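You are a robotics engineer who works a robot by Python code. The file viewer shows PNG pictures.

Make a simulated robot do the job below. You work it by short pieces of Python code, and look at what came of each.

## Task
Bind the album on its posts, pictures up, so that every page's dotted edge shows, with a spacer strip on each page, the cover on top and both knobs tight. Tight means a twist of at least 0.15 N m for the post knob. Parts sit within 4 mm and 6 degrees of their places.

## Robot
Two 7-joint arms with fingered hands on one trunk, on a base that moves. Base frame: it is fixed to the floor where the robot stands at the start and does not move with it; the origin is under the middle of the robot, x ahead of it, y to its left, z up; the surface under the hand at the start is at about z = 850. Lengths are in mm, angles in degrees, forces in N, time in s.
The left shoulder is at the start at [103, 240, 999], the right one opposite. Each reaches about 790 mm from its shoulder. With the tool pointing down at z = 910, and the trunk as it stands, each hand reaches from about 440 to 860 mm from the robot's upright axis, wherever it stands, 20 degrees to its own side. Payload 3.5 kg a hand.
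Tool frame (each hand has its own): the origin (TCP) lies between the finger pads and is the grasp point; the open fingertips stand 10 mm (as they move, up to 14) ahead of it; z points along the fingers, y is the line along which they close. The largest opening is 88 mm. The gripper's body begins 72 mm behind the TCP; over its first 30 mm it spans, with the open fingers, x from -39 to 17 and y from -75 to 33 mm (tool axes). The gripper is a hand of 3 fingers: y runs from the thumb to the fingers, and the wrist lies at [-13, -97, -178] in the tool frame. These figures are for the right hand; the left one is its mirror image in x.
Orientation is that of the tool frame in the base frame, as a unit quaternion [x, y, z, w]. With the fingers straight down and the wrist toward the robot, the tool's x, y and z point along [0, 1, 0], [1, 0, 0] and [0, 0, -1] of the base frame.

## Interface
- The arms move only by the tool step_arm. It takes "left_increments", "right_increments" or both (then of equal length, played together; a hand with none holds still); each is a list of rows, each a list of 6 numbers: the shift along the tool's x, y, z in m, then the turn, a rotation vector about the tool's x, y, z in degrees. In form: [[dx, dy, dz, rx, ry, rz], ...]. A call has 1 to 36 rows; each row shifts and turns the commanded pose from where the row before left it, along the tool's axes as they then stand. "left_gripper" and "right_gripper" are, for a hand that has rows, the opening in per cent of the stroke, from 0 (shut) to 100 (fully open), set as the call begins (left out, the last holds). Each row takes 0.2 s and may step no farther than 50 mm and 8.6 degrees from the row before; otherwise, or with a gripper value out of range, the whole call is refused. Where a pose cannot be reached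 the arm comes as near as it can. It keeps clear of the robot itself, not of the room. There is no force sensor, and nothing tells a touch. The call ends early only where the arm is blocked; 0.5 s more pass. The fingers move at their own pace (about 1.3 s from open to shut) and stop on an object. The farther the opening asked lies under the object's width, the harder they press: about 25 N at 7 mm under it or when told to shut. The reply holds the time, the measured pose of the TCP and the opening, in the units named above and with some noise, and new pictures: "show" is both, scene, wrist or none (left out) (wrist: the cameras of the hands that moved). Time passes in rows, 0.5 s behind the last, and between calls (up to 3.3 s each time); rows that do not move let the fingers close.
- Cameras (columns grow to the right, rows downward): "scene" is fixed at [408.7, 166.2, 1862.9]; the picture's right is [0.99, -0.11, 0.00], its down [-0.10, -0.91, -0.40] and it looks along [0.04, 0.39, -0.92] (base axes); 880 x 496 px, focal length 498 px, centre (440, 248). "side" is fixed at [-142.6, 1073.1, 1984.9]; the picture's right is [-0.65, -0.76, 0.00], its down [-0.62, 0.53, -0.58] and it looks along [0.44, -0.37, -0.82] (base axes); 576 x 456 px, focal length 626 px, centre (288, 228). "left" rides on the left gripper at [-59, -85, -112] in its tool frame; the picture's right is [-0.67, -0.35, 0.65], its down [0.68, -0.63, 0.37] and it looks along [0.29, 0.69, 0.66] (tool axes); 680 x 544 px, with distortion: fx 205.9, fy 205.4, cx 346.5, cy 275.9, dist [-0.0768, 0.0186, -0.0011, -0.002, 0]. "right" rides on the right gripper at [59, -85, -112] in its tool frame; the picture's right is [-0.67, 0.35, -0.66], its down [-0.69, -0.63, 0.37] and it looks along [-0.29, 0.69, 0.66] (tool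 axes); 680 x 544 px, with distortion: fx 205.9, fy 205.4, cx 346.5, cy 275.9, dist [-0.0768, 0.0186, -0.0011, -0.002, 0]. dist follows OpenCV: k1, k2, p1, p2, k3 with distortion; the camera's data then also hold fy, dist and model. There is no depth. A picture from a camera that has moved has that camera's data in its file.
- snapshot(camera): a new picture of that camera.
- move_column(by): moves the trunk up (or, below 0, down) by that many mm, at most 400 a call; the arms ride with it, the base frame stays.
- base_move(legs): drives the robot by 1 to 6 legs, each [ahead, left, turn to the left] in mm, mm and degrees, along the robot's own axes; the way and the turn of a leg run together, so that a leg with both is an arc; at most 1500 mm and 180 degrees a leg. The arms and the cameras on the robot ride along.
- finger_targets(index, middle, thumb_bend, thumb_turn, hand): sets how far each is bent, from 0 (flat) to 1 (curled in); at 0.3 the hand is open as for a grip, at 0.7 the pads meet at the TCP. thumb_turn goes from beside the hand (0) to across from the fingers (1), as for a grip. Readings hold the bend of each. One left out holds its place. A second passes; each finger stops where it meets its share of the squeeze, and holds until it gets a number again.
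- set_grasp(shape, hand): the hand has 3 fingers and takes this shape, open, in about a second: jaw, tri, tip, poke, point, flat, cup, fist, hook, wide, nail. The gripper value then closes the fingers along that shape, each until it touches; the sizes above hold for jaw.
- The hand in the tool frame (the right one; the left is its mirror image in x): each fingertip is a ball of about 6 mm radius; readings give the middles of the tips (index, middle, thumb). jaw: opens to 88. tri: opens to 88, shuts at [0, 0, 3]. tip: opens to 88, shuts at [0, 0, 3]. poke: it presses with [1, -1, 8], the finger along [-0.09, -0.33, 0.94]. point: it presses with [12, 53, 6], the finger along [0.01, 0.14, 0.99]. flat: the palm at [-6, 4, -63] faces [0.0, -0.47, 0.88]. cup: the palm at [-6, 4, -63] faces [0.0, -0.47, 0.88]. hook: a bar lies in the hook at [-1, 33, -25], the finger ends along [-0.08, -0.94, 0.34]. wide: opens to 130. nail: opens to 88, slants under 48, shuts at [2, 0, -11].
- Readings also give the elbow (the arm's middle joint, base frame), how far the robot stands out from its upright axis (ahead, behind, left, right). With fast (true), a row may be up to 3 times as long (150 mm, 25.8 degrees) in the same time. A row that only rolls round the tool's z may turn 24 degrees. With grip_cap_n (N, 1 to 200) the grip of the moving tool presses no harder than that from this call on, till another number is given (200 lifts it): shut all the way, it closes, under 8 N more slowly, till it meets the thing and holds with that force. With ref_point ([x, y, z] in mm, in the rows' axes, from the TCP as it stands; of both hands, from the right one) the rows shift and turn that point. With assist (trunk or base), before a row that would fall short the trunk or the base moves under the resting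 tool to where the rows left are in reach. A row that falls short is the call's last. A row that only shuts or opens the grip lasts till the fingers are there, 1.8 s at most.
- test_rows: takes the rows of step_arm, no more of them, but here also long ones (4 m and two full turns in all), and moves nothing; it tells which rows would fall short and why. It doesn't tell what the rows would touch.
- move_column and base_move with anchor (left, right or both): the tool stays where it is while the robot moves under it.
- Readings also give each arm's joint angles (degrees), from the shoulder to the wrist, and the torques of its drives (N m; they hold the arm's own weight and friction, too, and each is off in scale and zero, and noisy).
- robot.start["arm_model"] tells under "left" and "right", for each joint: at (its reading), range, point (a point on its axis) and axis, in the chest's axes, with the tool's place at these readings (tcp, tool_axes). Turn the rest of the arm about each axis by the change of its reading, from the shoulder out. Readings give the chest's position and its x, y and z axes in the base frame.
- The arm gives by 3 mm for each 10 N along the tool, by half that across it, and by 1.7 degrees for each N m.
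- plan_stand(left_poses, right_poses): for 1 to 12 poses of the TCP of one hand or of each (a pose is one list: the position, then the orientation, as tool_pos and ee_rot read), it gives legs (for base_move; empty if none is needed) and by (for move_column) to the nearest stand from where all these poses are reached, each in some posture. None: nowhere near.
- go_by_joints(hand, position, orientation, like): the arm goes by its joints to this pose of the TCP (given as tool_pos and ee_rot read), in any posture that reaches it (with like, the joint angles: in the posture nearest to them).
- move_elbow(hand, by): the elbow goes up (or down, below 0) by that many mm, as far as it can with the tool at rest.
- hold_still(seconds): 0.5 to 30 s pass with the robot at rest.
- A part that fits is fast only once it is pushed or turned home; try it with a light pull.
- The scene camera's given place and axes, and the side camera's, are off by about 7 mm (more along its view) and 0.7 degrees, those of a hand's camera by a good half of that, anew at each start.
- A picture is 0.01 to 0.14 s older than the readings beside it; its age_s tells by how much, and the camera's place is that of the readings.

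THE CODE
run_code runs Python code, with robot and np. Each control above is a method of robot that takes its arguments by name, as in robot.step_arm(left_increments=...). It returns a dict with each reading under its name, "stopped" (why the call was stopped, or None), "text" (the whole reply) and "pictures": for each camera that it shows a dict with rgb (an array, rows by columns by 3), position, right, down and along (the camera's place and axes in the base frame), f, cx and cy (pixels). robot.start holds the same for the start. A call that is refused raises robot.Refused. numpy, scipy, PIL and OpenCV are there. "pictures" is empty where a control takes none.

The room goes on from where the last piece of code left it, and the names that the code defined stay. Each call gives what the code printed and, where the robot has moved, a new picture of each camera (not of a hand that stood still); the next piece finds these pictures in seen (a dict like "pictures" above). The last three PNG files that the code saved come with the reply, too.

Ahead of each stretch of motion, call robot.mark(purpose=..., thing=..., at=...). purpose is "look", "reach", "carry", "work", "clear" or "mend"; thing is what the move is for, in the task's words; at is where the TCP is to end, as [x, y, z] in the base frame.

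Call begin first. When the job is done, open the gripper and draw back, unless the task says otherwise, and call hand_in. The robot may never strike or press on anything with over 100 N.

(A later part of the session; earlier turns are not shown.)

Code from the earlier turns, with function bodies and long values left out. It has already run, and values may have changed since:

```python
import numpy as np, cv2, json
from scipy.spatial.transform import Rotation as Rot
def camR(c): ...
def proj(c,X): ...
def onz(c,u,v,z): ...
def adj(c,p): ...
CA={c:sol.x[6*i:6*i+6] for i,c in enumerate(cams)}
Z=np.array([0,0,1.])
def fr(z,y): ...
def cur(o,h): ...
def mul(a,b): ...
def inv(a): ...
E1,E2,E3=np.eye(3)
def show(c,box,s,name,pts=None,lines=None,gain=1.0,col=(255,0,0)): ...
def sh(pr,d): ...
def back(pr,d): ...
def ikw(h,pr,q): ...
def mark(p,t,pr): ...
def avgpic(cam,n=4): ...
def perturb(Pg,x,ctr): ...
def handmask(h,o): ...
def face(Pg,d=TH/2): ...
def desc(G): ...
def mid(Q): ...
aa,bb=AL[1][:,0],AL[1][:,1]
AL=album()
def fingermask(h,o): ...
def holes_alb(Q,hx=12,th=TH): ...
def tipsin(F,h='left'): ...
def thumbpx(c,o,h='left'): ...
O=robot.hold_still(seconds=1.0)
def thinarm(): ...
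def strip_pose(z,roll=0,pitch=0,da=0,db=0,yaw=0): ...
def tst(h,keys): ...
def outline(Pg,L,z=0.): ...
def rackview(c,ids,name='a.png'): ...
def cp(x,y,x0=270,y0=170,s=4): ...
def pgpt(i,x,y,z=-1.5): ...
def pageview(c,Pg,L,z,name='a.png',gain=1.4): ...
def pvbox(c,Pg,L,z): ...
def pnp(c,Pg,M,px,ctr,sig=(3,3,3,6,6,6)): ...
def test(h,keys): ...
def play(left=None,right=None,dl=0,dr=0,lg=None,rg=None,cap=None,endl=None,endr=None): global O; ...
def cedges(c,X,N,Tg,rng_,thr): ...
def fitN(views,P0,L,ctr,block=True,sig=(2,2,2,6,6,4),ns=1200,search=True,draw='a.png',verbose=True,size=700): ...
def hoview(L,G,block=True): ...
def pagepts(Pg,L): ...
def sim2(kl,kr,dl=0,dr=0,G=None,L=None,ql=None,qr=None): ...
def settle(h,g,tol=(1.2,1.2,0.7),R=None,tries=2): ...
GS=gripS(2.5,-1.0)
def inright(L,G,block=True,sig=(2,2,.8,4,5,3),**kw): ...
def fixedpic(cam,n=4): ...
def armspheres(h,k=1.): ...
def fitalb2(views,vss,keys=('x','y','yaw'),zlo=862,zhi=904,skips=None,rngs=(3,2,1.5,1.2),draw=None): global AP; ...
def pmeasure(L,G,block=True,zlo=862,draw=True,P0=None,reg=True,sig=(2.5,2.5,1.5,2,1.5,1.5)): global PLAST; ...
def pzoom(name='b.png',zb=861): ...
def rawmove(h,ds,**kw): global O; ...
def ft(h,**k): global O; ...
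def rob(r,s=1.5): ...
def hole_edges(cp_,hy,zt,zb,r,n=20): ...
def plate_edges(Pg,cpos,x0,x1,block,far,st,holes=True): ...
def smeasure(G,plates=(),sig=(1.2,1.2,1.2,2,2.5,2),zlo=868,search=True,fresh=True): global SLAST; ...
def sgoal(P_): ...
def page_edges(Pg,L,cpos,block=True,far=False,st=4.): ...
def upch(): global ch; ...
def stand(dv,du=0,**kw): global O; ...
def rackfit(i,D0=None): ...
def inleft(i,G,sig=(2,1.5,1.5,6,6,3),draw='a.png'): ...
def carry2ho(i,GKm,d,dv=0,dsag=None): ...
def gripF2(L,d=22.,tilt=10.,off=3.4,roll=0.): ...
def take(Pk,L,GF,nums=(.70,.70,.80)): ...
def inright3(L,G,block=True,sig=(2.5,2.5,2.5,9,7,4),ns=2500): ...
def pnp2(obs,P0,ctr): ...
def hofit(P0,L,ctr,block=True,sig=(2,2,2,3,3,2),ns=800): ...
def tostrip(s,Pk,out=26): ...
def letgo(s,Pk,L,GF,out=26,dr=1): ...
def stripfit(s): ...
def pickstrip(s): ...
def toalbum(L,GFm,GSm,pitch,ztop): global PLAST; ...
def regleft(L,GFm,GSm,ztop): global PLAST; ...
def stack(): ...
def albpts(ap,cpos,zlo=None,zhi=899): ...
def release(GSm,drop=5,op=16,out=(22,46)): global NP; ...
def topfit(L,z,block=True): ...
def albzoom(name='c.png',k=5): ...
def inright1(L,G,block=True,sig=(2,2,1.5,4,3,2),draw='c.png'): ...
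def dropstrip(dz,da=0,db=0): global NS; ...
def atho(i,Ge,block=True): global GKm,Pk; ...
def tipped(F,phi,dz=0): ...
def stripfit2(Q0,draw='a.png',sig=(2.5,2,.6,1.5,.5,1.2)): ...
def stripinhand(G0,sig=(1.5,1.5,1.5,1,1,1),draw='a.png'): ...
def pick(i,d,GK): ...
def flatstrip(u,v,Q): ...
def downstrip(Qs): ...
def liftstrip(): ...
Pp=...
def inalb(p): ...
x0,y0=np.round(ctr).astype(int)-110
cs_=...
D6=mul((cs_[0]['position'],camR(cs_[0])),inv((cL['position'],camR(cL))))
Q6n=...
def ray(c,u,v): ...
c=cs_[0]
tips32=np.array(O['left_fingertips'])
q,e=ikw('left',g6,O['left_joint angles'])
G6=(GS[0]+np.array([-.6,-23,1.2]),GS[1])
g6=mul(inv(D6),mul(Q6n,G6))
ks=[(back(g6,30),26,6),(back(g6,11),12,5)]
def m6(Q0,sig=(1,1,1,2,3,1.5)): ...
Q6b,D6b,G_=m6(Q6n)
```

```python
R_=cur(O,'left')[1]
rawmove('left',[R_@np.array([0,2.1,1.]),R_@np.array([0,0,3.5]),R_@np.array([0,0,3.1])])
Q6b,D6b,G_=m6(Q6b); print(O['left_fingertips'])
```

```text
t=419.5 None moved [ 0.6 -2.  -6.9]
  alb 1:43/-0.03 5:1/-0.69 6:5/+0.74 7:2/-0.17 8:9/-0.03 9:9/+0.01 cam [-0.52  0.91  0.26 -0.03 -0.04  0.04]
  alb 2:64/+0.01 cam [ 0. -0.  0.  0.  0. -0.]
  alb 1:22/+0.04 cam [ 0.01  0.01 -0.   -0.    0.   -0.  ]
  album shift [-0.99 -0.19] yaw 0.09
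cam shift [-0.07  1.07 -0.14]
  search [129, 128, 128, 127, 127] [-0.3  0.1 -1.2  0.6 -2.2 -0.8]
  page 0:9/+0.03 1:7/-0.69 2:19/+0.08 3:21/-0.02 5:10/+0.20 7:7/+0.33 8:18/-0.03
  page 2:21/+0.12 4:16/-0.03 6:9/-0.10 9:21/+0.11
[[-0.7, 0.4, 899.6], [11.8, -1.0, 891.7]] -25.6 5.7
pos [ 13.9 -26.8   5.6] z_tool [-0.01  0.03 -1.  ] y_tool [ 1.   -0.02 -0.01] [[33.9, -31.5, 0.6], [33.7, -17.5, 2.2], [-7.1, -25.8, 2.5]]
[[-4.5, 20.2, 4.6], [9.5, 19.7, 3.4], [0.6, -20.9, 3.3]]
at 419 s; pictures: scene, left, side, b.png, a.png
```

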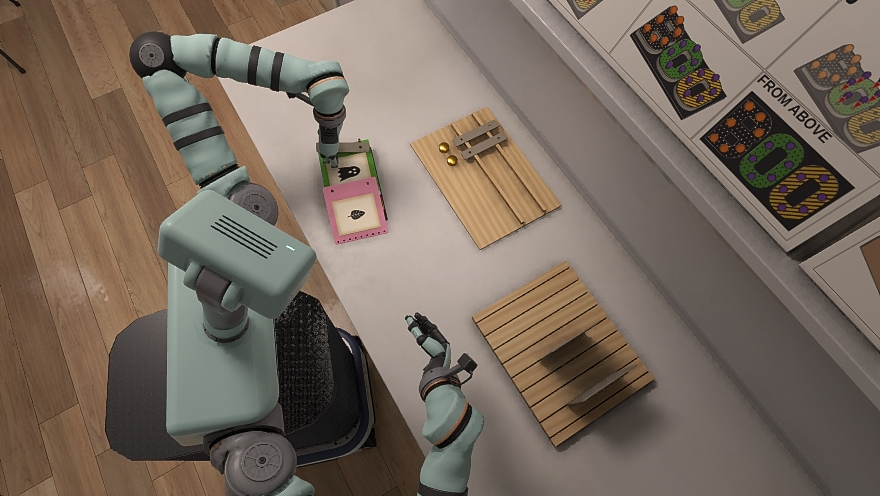

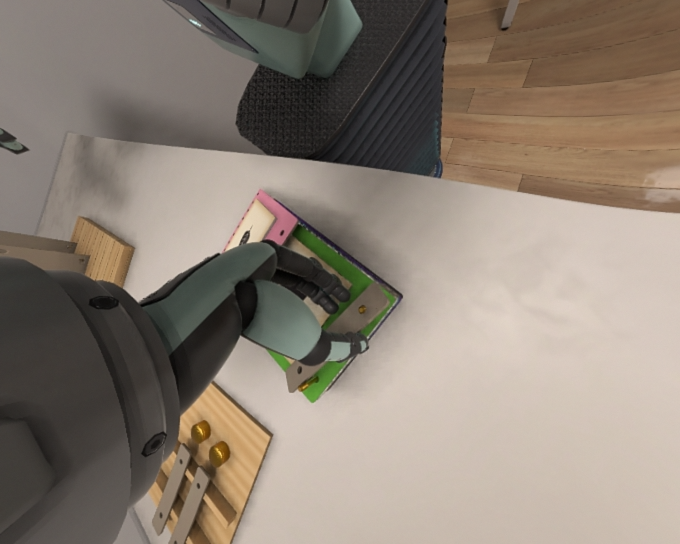

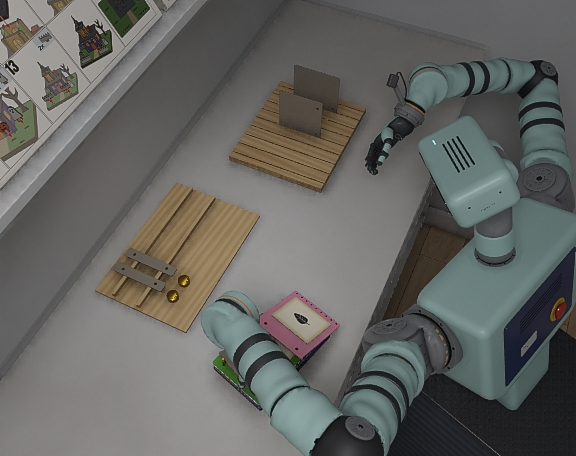

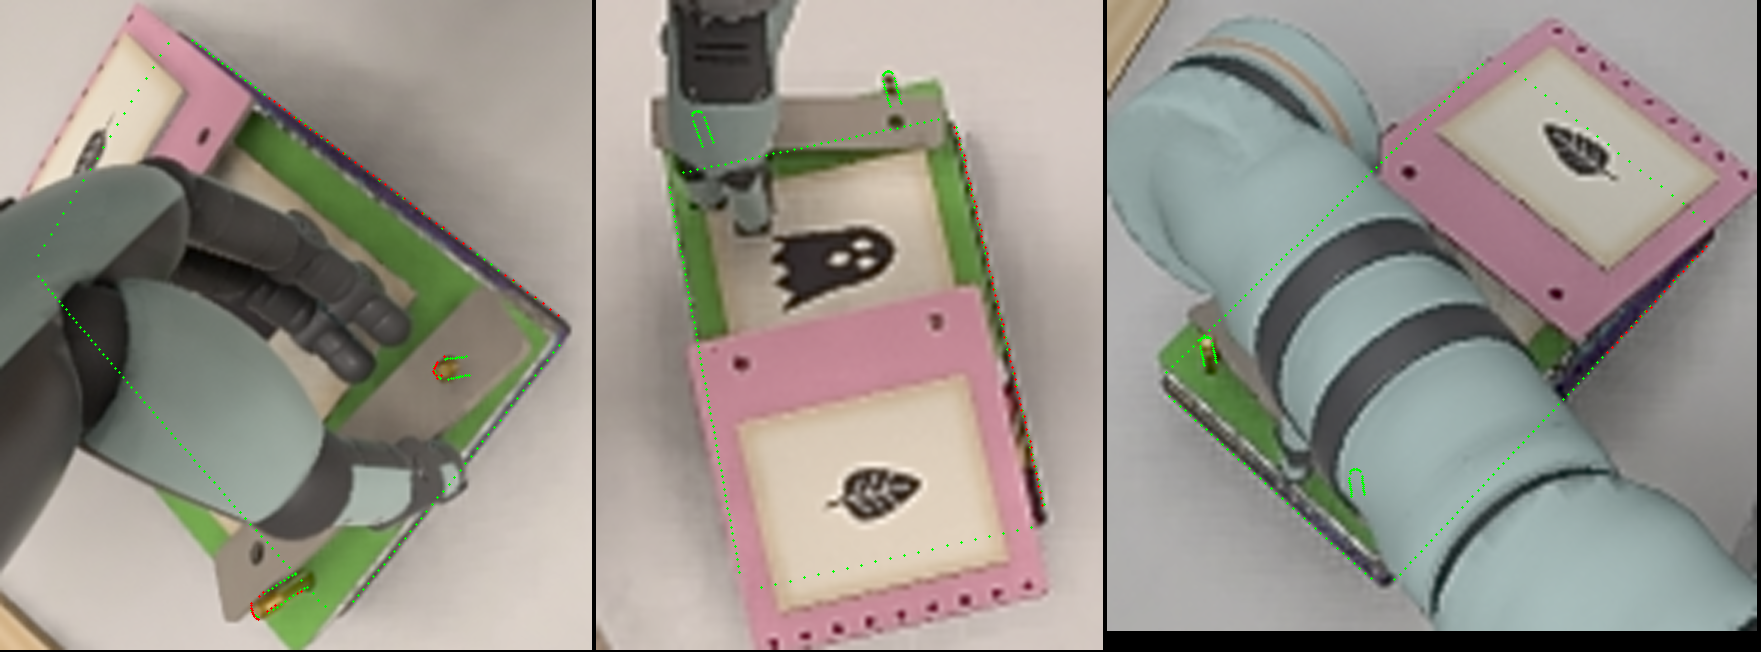

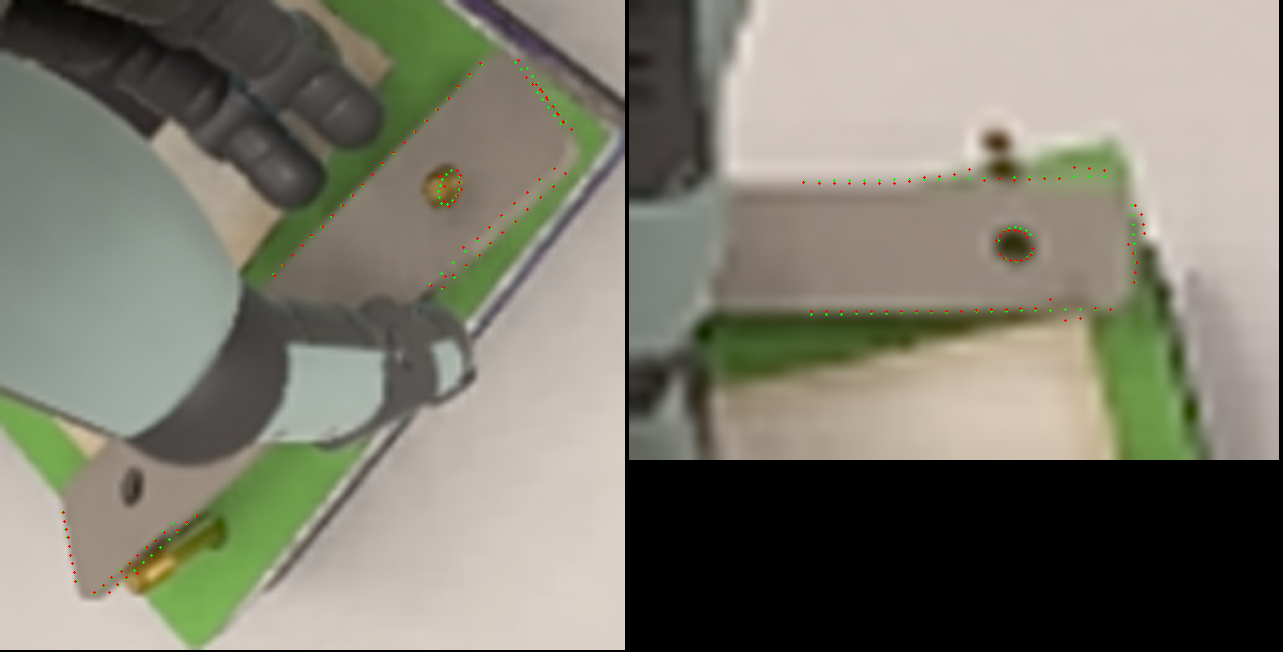

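```python
O=robot.snapshot(camera='left') if False else O
tp=cur(O,'left')
for nm,D_ in(('raw',(np.zeros(3),np.eye(3))),('D6',D6),('D6b',D6b)):
    print(nm,desc(mul(inv(Q6n),mul(D_,tp))))
cL=adj(avgpic('left',8),CA['left'])
for sg in((.3,.3,.3,.5,1,.3),(.7,.7,.7,.5,1,.3),(2,2,2,.5,1,.5)):
    Q=face(fitN([(cL,thumbpx(None,O),1.)],mid(mul(inv(D6),Q6n)),'strip',(12,0,0),False,sig=sg,ns=1500,draw='a.png',size=1000)); print(desc(mul(inv(Q),tp)))
print([inalb(mul(D6,tp)[0]+tp[1]@np.array(t_)) for t_ in O['left_fingertips']])
```

```text
raw pos [ 14.5 -27.9   4.6] z_tool [ 0.    0.04 -1.  ] y_tool [ 1.   -0.01  0.  ]
D6 pos [ 14.3 -26.9   4.4] z_tool [ 0.01  0.04 -1.  ] y_tool [ 1. -0.  0.]
D6b pos [ 14.2 -26.7   4.5] z_tool [ 0.    0.04 -1.  ] y_tool [ 1.   -0.01  0.  ]
  search [71, 69, 69, 69, 69] [-0.1 -0.  -0.4  0.7 -0.3 -0.3]
  page 0:9/+0.03 1:6/-0.57 2:18/-0.10 3:21/+0.00 5:9/+0.33 7:7/+0.28 8:19/+0.02
pos [ 14.4 -26.6   4.8] z_tool [-0.    0.03 -1.  ] y_tool [ 1.   -0.01 -0.  ]
  search [70, 70, 70, 70, 70] [ 0.2 -0.4 -0.3  0.4 -0.4 -0.1]
  page 0:9/+0.02 1:8/-0.56 2:18/-0.08 3:21/+0.00 5:9/+0.26 7:7/+0.40 8:19/+0.03
pos [ 14.4 -26.5   4.8] z_tool [-0.    0.03 -1.  ] y_tool [ 1.   -0.01 -0.  ]
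  search [73, 73, 72, 71, 71] [ 0.1  0.1 -0.9  0.4 -0.6 -0.2]
  page 0:9/+0.01 1:8/-0.57 2:18/-0.04 3:21/-0.01 5:9/+0.26 7:7/+0.39 8:19/-0.01
pos [ 14.3 -26.6   5. ] z_tool [-0.    0.03 -1.  ] y_tool [ 1.   -0.01 -0.  ]
[[21.5, -35.4, 892.5], [24.1, -21.6, 892.6], [-13.0, -22.3, 911.3]]
at 419 s; pictures: a.png
```

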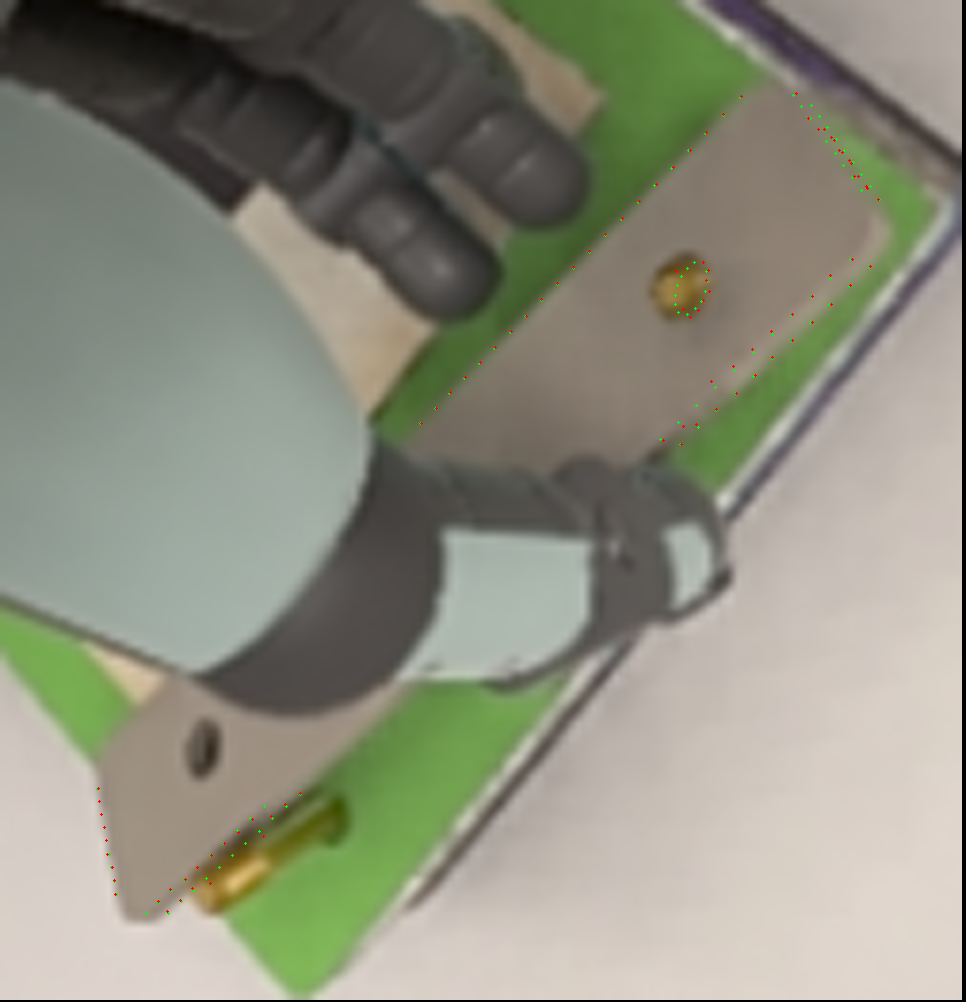

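```python
R_=cur(O,'left')[1]
rawmove('left',[R_@np.array([0,-2.0,.8]),R_@np.array([0,-.4,2.0])])
def rel6(Q0=None,sg=(.7,.7,.7,.5,1,.3),draw='a.png'):
    tp=cur(O,'left'); cL=adj(avgpic('left',8),CA['left']); Q0=Q0 or mul(inv(D6),Q6n); print('fk',desc(mul(inv(Q0),tp)))
    Q=face(fitN([(cL,thumbpx(None,O),1.)],mid(Q0),'strip',(12,0,0),False,sig=sg,ns=1500,draw=draw,size=900)); G=mul(inv(Q),tp); print(desc(G),tipsin(Q)); return Q,G
Q_,G_=rel6()
```

```text
t=420.3 None moved [-2.5  2.4 -0.4]
fk pos [ 11.8 -24.9   3. ] z_tool [ 0.01  0.04 -1.  ] y_tool [ 1. -0.  0.]
  search [65, 65, 65, 65, 64] [-0.5 -0.9 -1.   0.8 -0.2 -0.1]
  page 0:9/+0.08 1:8/-0.08 2:20/-0.03 3:23/+0.02 5:12/+0.17 7:5/+0.12 8:18/+0.01
pos [ 11.8 -24.    4. ] z_tool [ 0.01  0.04 -1.  ] y_tool [ 1.   -0.    0.01] [[32.1, -28.4, -0.5], [31.4, -13.7, 1.0], [-9.0, -23.2, 0.4]]
at 420 s; pictures: scene, left, side, a.png
```

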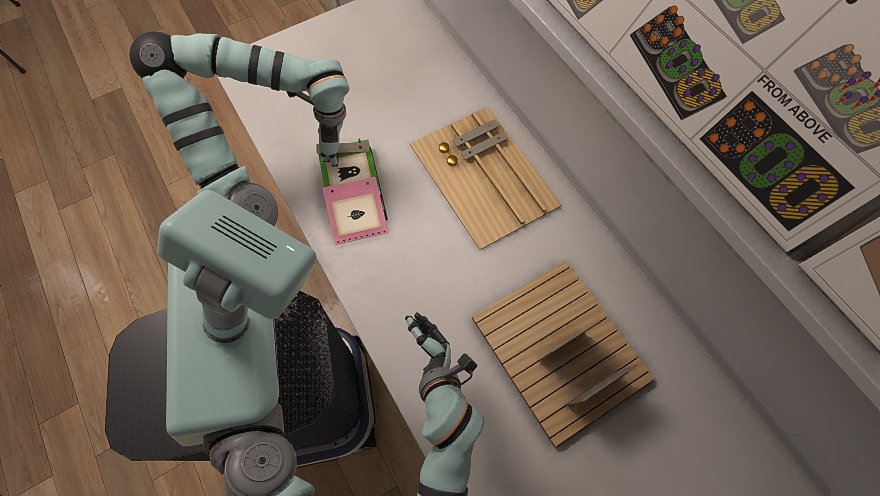

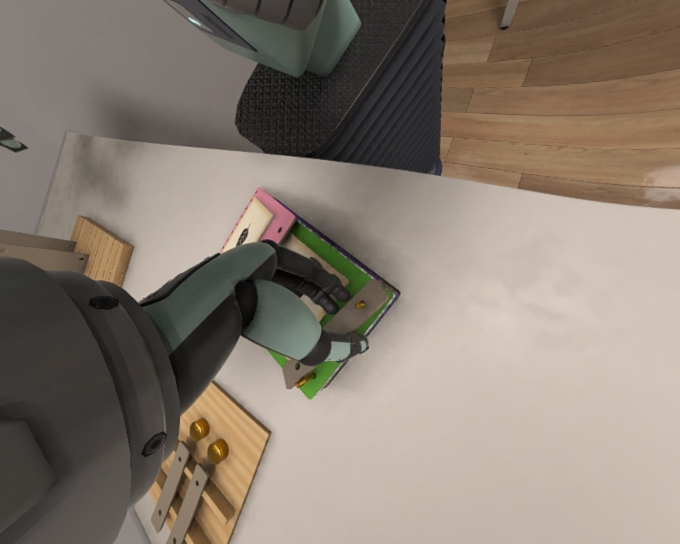

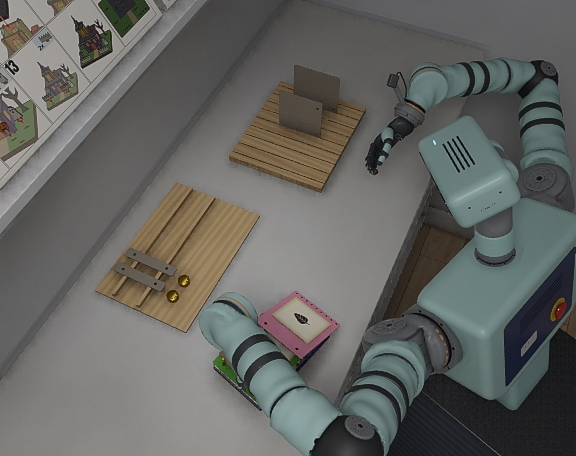

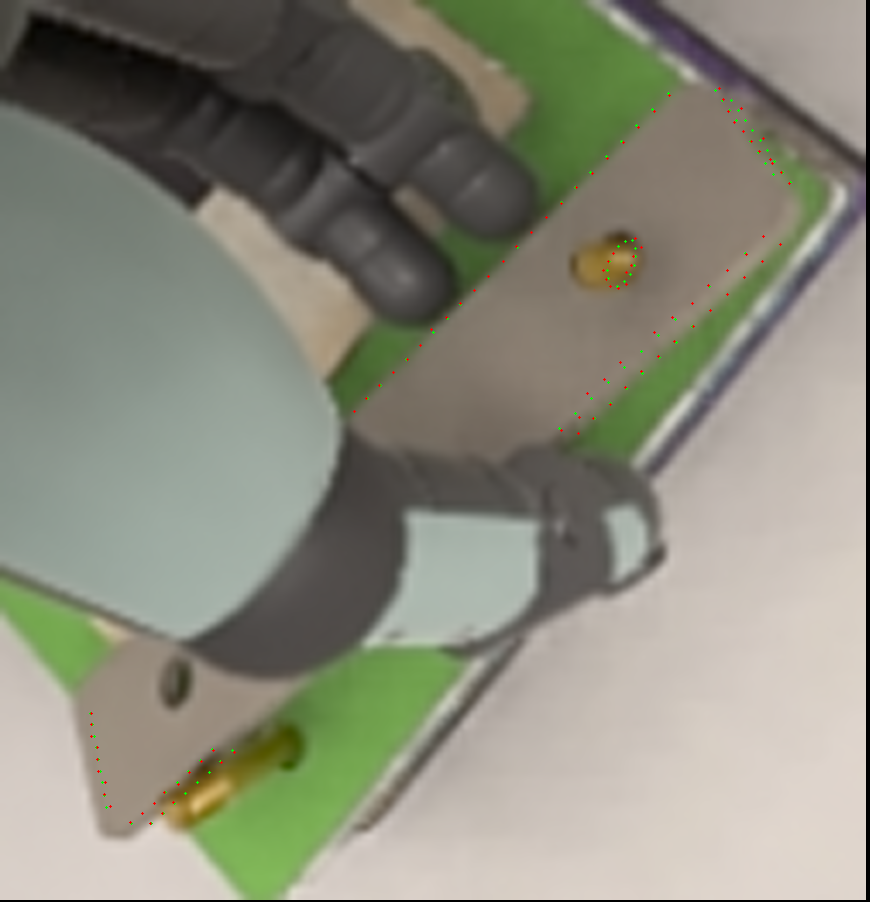

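```python
tp=cur(O,'left'); cL=adj(avgpic('left',8),CA['left']); cS=fixedpic('scene',8)
cLr=dict(cL); cLr['position']=cL['position']+(D6[0]+D6[1]@cL['position']-cL['position'])
for Q0 in (Q6n,sh(Q6n,-2*Z),perturb(sh(Q6n,-2*Z),np.array([0,0,0,0,-6,0.]),np.array([12,0,0.]))):
    Q=face(fitN([(cLr,[(p+cLr['position']-cL['position'],r) for p,r in thumbpx(None,O)],1.),(cS,thinarm(),.6)],mid(Q0),'strip',(12,0,0),False,sig=(1.5,1.5,2,3,6,2),ns=2500,draw='a.png',size=900)); h,pi,ro=holes_alb(Q); print(h.round(1).tolist(),round(pi,1),round(ro,1),desc(mul(inv(Q),mul(D6,tp))))
print([inalb(Q[0]+Q[1]@np.array([x,y,-3])) for x,y in((0,-60),(24,-60),(24,60),(0,60))], O['left_fingertips'])
```

```text
search [133, 133, 133, 133, 133] [ 0.8 -0.3 -1.9  2.6 -1.5  0.2]
  page 0:9/+0.03 1:8/-0.32 2:20/+0.07 3:23/-0.01 5:13/+0.05 7:9/+0.49 8:18/-0.05
  page 1:9/-0.07 2:20/+0.16 4:14/-0.01 6:9/-0.22 9:20/+0.17
[[-0.9, 0.0, 896.8], [11.8, -1.1, 891.7]] -25.7 3.6 pos [ 10.4 -24.6   6.1] z_tool [-0.01 -0.   -1.  ] y_tool [ 1.   -0.03 -0.01]
  search [133, 133, 133, 132, 132] [-0.  -0.4 -0.2  2.7 -1.7  0.2]
  page 0:9/+0.03 1:8/-0.32 2:20/+0.08 3:23/-0.02 5:13/+0.10 7:9/+0.51 8:18/-0.07
  page 1:9/-0.07 2:20/+0.15 4:14/-0.03 6:9/-0.19 9:20/+0.18
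[[-0.8, 0.1, 896.7], [11.8, -1.1, 891.7]] -25.7 3.6 pos [ 10.4 -24.7   6.2] z_tool [-0.01 -0.   -1.  ] y_tool [ 1.   -0.03 -0.01]
  search [133, 133, 133, 133, 132] [-0.1 -0.4 -0.2  3.   1.4  0.1]
  page 0:9/-0.05 1:6/-0.27 2:20/-0.01 3:23/-0.07 5:11/+0.13 7:9/+0.57 8:5/-0.07
  page 1:9/-0.00 2:19/+0.08 4:16/+0.01 6:9/-0.27 9:20/+0.17
[[-1.7, 0.1, 897.8], [12.3, -1.4, 891.8]] -19.8 4.4 pos [ 12.2 -24.5   5.6] z_tool [-0.11  0.   -0.99] y_tool [ 0.99 -0.01 -0.11]
[[-16.3, -57.3, 903.4], [5.8, -61.8, 895.3], [26.9, 55.9, 886.2], [4.8, 60.5, 894.3]] [[-4.5, 20.2, 4.6], [10.2, 19.5, 3.6], [0.6, -20.9, 3.3]]
at 420 s; pictures: a.png
```

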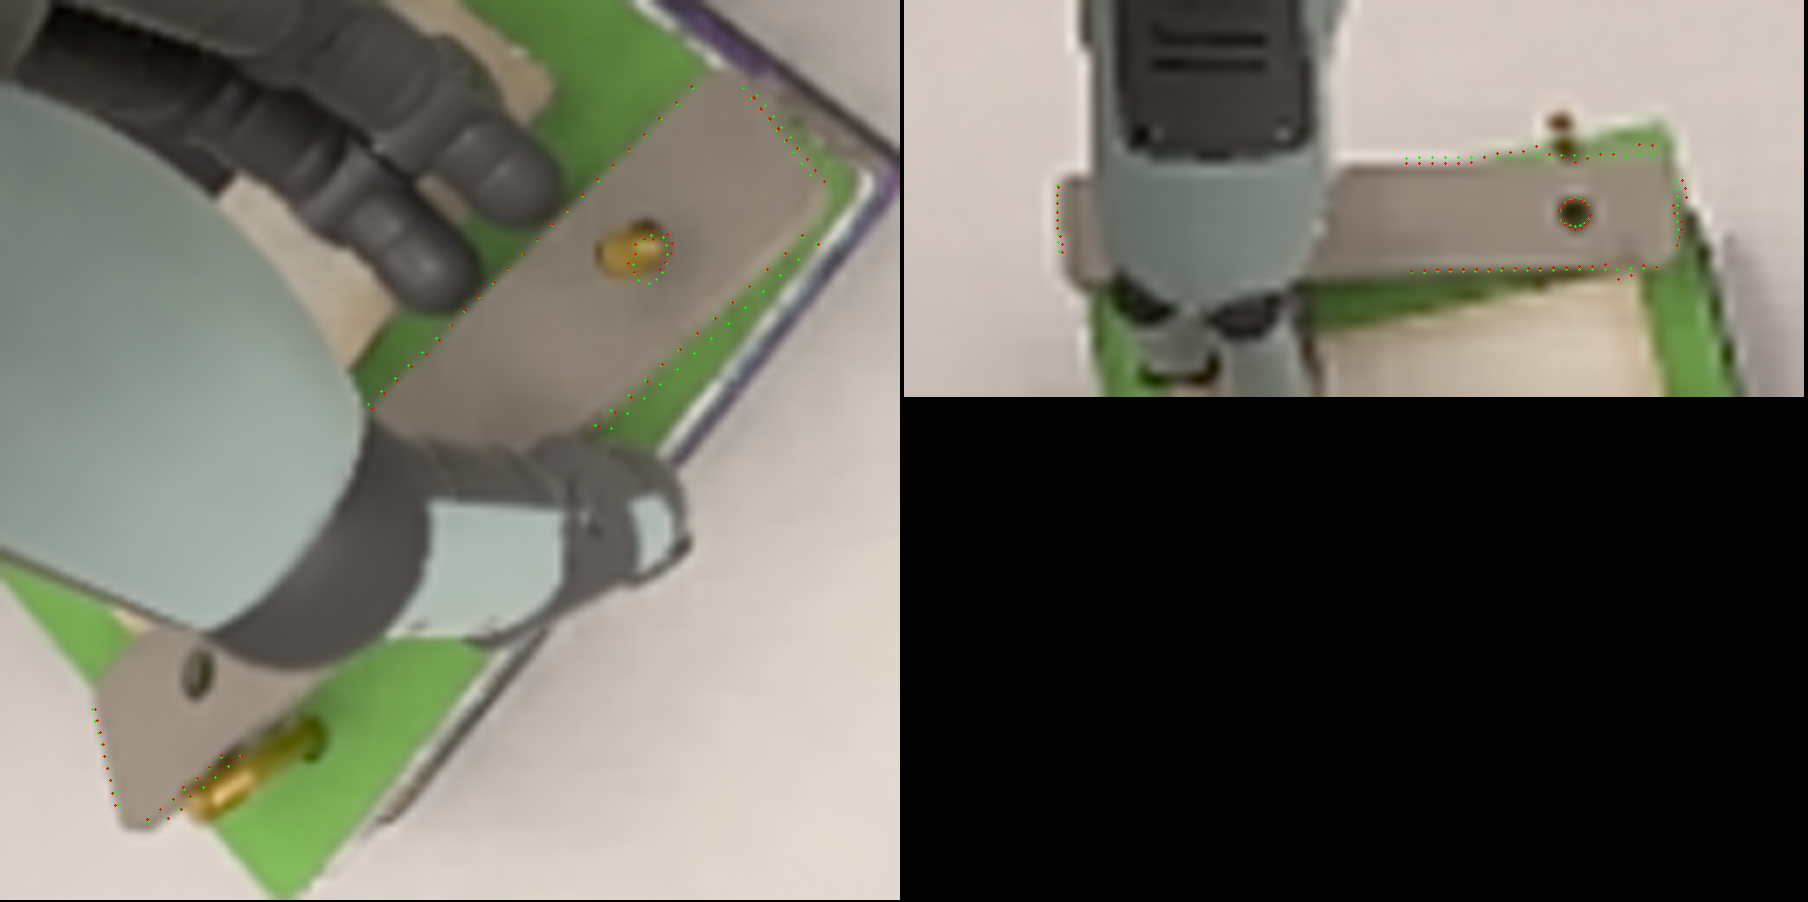

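```python
Q6c=face(fitN([(cLr,[(p+cLr['position']-cL['position'],r) for p,r in thumbpx(None,O)],1.),(cS,thinarm(),.6)],mid(sh(Q6n,-2*Z)),'strip',(12,0,0),False,sig=(1.5,1.5,2,3,6,2),ns=2500,draw=None,verbose=False))
tp=cur(O,'left'); piv=np.array([2,20.,4.]); R_=Rot.from_euler('x',-3.5,degrees=True).as_matrix(); dG=(piv-R_@piv,R_)
g=sh(mul(tp,dG),-1.9*Z+.3*aa)
F_=mul(inv(D6),Q6c)
print('tips then',((g[0]+np.array(O['left_fingertips'])@g[1].T-F_[0])@F_[1]).round(1).tolist(),[inalb(g[0]+g[1]@np.array(t_)) for t_ in O['left_fingertips']])
```

```text
tips then [[31.5, -29.6, -0.2], [31.2, -14.9, 0.7], [-9.5, -23.3, -0.8]] [[19.4, -34.1, 890.4], [21.9, -19.6, 890.4], [-16.2, -20.9, 906.9]]
at 420 s; pictures: none, as the robot has not moved
```

```python
g=sh(mul(tp,dG),-1.9*Z-.2*aa)
play(left=[(g,3,3)]); print(O['left_fingertips'],[inalb(cur(O,'left')[0]+cur(O,'left')[1]@np.array(t_)) for t_ in O['left_fingertips']])
def fit6(Q0,sig=(1.5,1.5,2,3,4,2)):
    tp=cur(O,'left'); cL=adj(avgpic('left',8),CA['left']); cS=fixedpic('scene',8); cLr=dict(cL); d=D6[0]+D6[1]@cL['position']-cL['position']; cLr['position']=cL['position']+d
    Q=face(fitN([(cLr,[(p+d,r) for p,r in thumbpx(None,O)],1.),(cS,thinarm(),.6)],mid(Q0),'strip',(12,0,0),False,sig=sig,ns=2000,draw='a.png',size=900)); h,pi,ro=holes_alb(Q); G=mul(inv(Q),sh(tp,d)); print(h.round(1).tolist(),round(pi,1),round(ro,1),desc(G),tipsin(sh(Q,-d))); return Q,G
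Q6d,G_=fit6(Q6c)
```

```text
t=421.4 left rows 3/3 err [-0.3  0.9  0.7] [ 0.2 -0.2  0.2] open 25.5 q [67, 140, -56, 129, -70, 91, 63]
[[-4.5, 20.2, 4.6], [9.3, 17.8, 2.9], [0.6, -20.9, 3.3]] [[18.1, -34.7, 891.0], [19.2, -20.7, 892.4], [-17.4, -21.4, 907.7]]
  search [133, 133, 133, 133, 133] [ 1.7 -0.2 -2.4  3.  -3.7  0.6]
  page 0:9/-0.05 1:6/-0.38 2:19/-0.10 3:22/+0.00 5:11/+0.06 7:9/-0.03 8:10/+0.02
  page 1:9/+0.14 2:20/-0.13 4:16/+0.07 6:9/-0.17 9:21/-0.03
[[-1.0, 0.0, 891.3], [12.5, -1.1, 891.0]] -19.4 0.2 pos [  9.2 -25.1   7.8] z_tool [-0.06 -0.07 -1.  ] y_tool [ 1.   -0.05 -0.06] [[28.8, -30.8, 2.4], [27.1, -16.8, 3.2], [-11.9, -23.8, 5.7]]
at 421 s; pictures: scene, left, side, a.png
```

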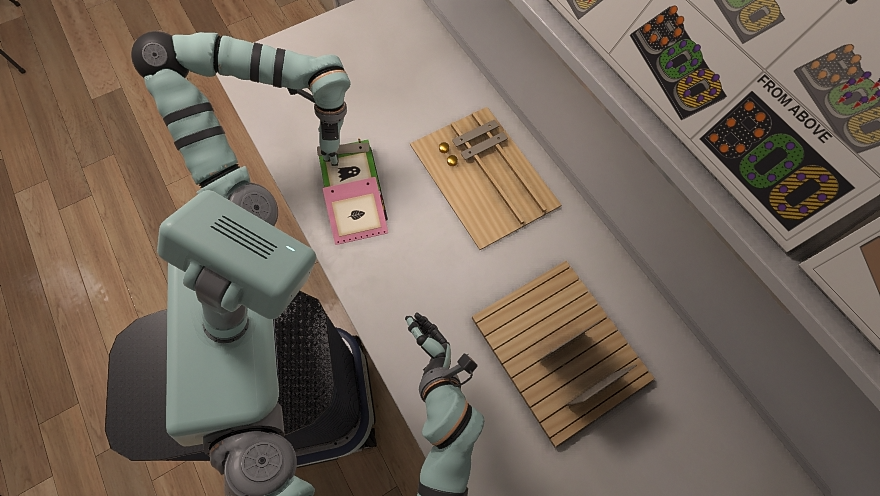

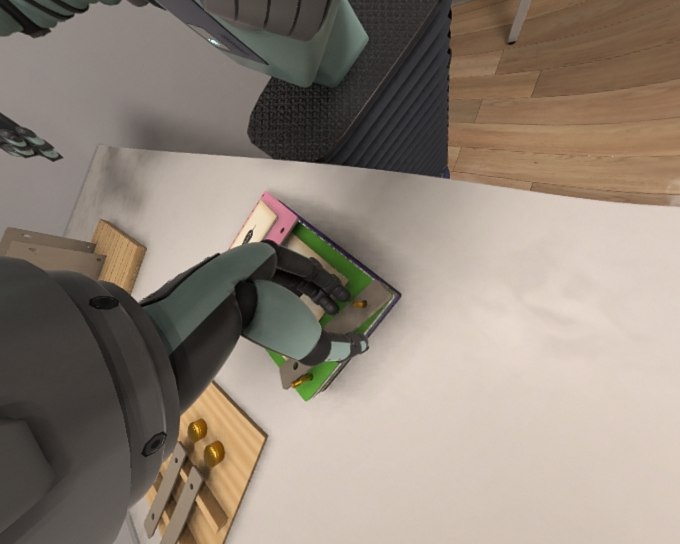

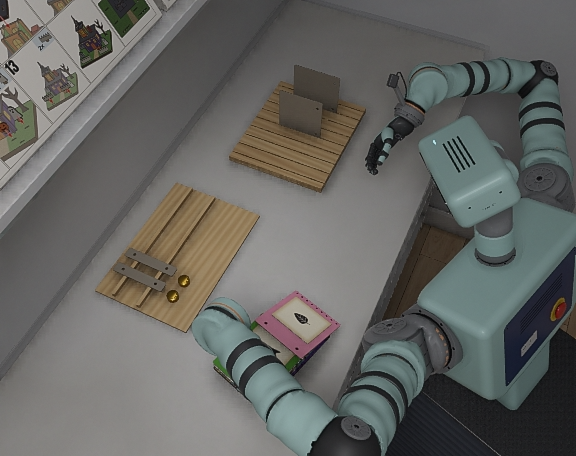

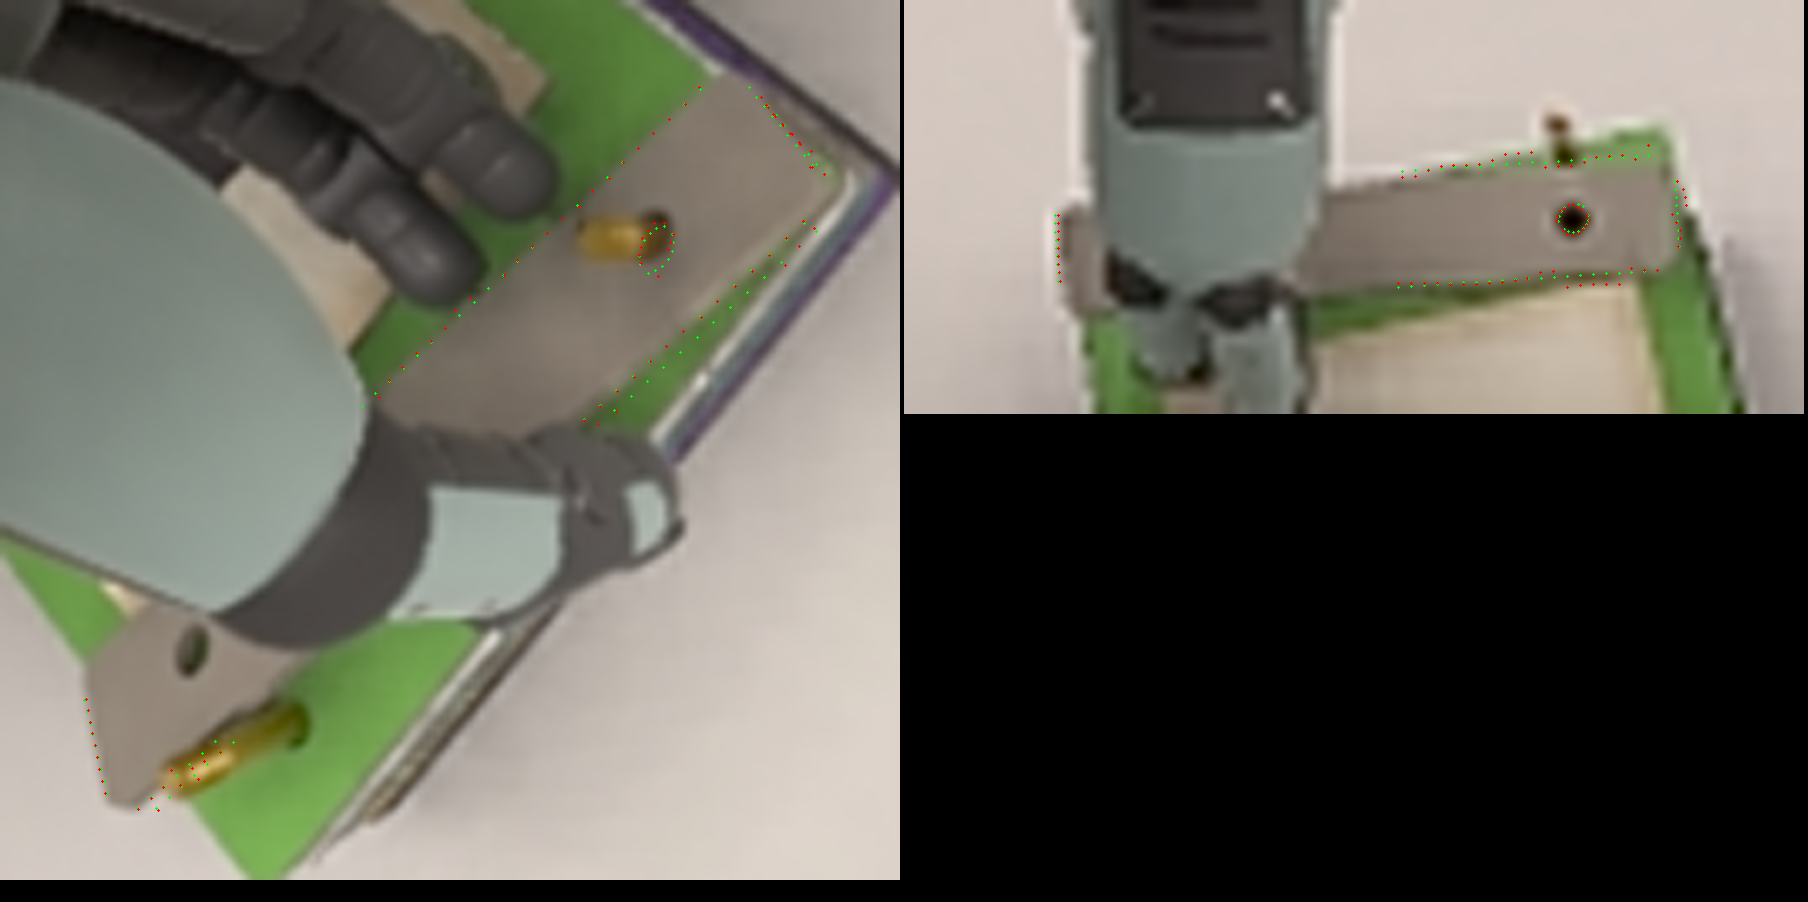

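```python
a=cur(O,'left'); Qf=strip_pose(884.3,da=7,yaw=-10.5)
hv=sh(mul(Qf,(np.array([12,6,0.]),fr(-E3,E1))),32*Z); mark('mend','spacer strip',sh(hv,-28*Z))
ks=[(sh(a,12*Z),8,4),(hv,14,6)]
if test('left',ks): play(left=ks)
print(O['left_fingertips'],O['left_bend'])
cL=adj(avgpic('left',6),CA['left']); ctr=proj(cL,np.array([AL[0]+890*Z]))[0]; x0,y0=np.round(ctr).astype(int)-90
show(cL,(x0,y0,x0+180,y0+180),6,'b.png',gain=1.3); albzoom()
```

```text
left every row is in reach
t=423.1 left rows 7/7 err [ 0.9  0.9 -0.9] [ 0.1 -0.1 -0.4] open 26.2 q [70, 134, -63, 113, -55, 99, 45]
[[-4.5, 20.2, 4.6], [9.2, 19.5, 2.9], [0.6, -20.9, 3.3]] [0.57, 0.57, 0.59, 1.0]
at 423 s; pictures: scene, left, side, b.png, c.png
```

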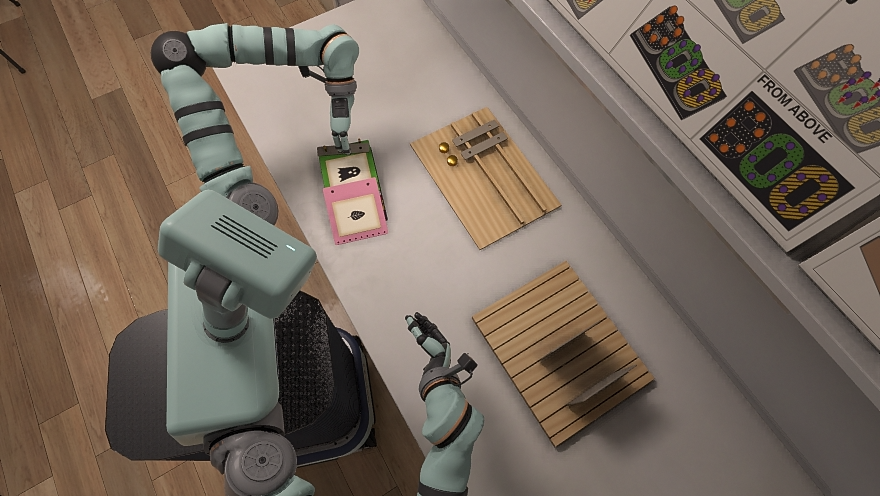

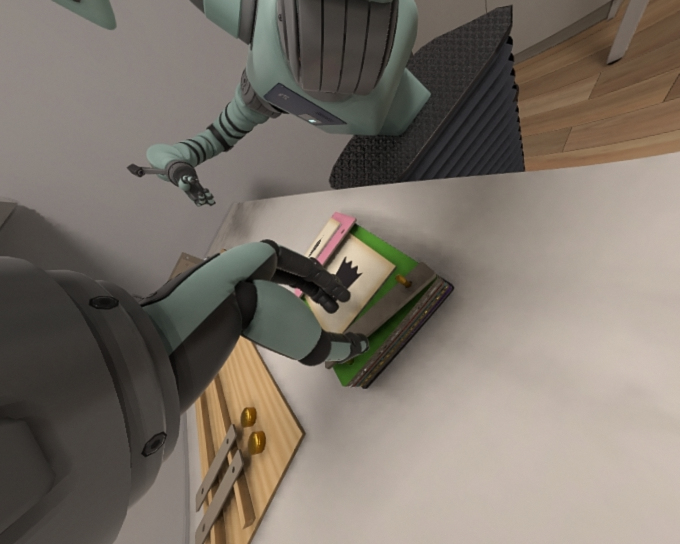

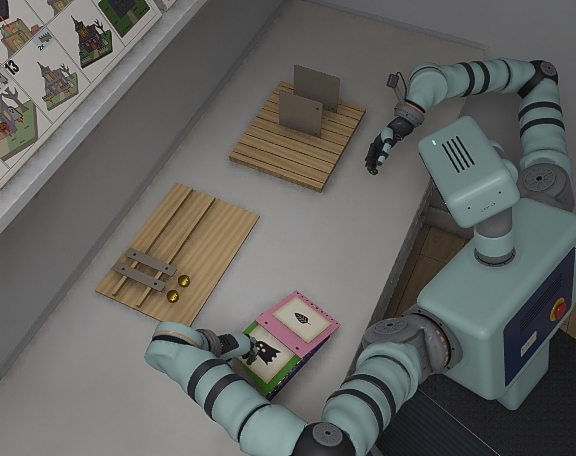

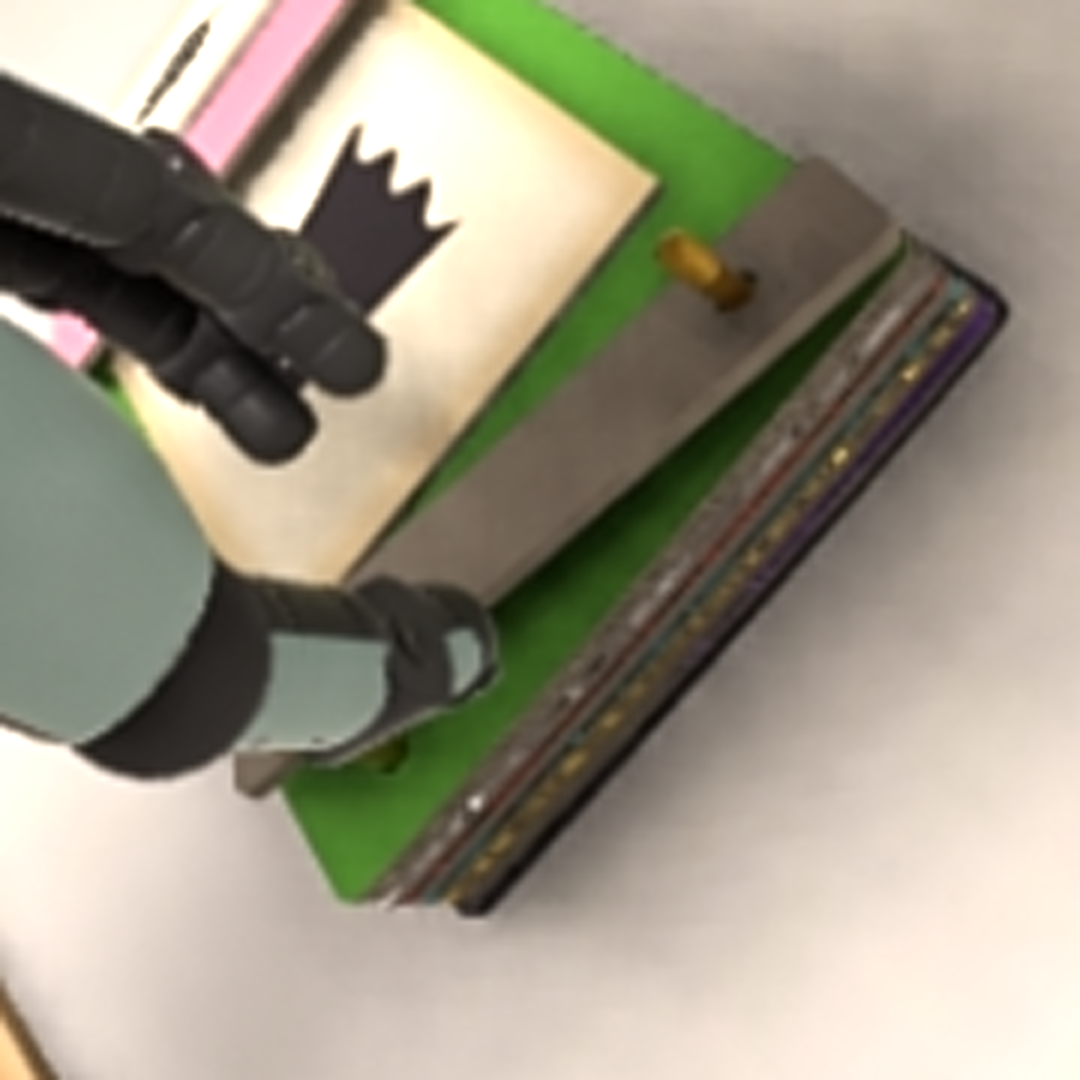

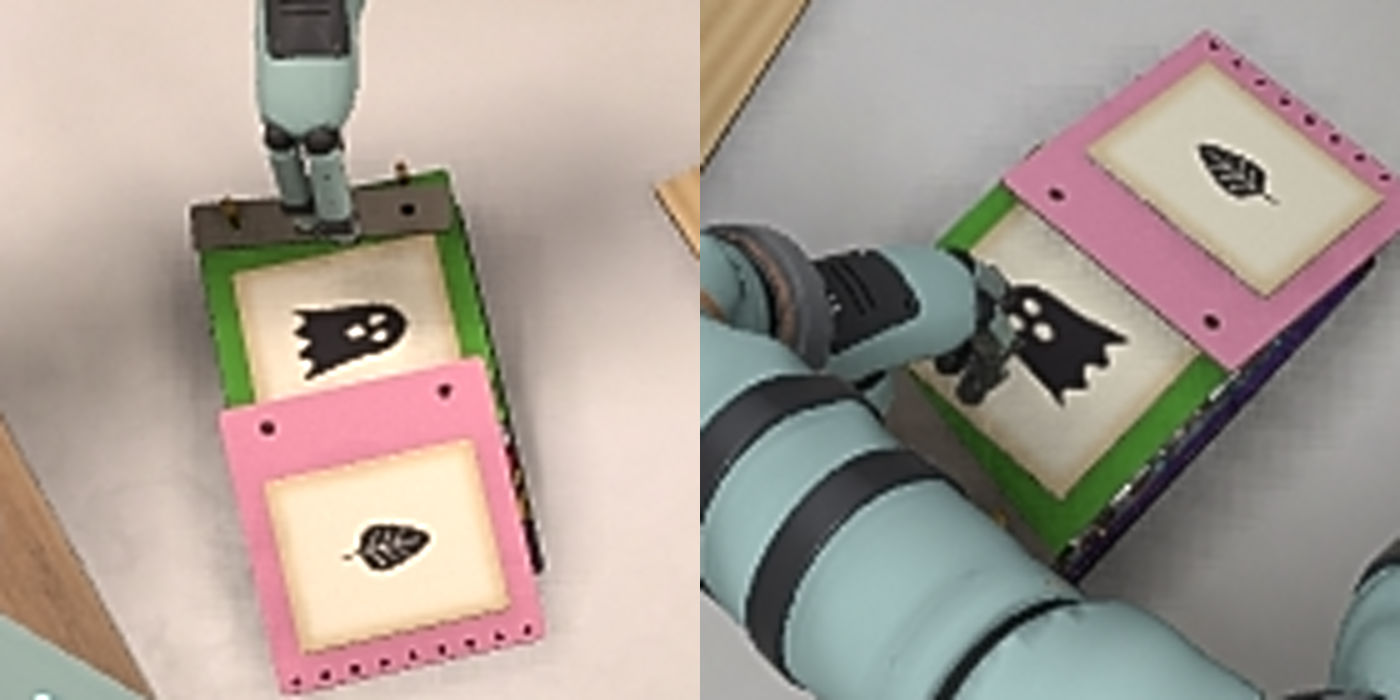

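```python
Q6e,D6e,G_=m6(strip_pose(890,pitch=-22,da=6,yaw=-9.5),sig=(1.5,1.5,2,2,5,1.5))
print([inalb(Q6e[0]+Q6e[1]@np.array([x,y,-3])) for x,y in((0,-60),(24,-60),(24,60),(0,60))])
```

```text
alb 4:6/+0.34 5:7/-0.10 8:9/+0.09 cam [-0.49  0.57 -0.04 -0.03 -0.02  0.02]
  alb 2:63/+0.02 cam [-0.01  0.   -0.   -0.   -0.   -0.  ]
  alb 1:50/-0.02 cam [-0. -0.  0.  0. -0.  0.]
  album shift [0.57 0.08] yaw -0.05
cam shift [-0.08  0.74  0.14]
  search [179, 179, 179, 179, 179] [ 0.3 -0.7 -0.3  0.6 -0.1 -0.4]
  page 1:9/+0.02 2:25/+0.03 3:33/+0.05 5:8/+0.12 8:27/-0.01
  page 1:9/+0.02 2:30/+0.22 4:16/-0.01 5:16/-0.02 6:9/-0.26 9:45/+0.30
[[-0.5, -0.3, 888.6], [12.3, -1.4, 890.2]] -19.5 -1.1
pos [ 1.4  8.7 24. ] z_tool [ 0.33 -0.02 -0.94] y_tool [ 0.94 -0.01  0.33] [[21.9, 3.8, 26.4], [20.9, 17.5, 27.6], [-17.2, 9.5, 13.9]]
[[-14.8, -58.3, 892.2], [7.5, -61.8, 884.2], [26.7, 56.6, 886.6], [4.3, 60.1, 894.6]]
at 423 s; pictures: b.png, a.png
```

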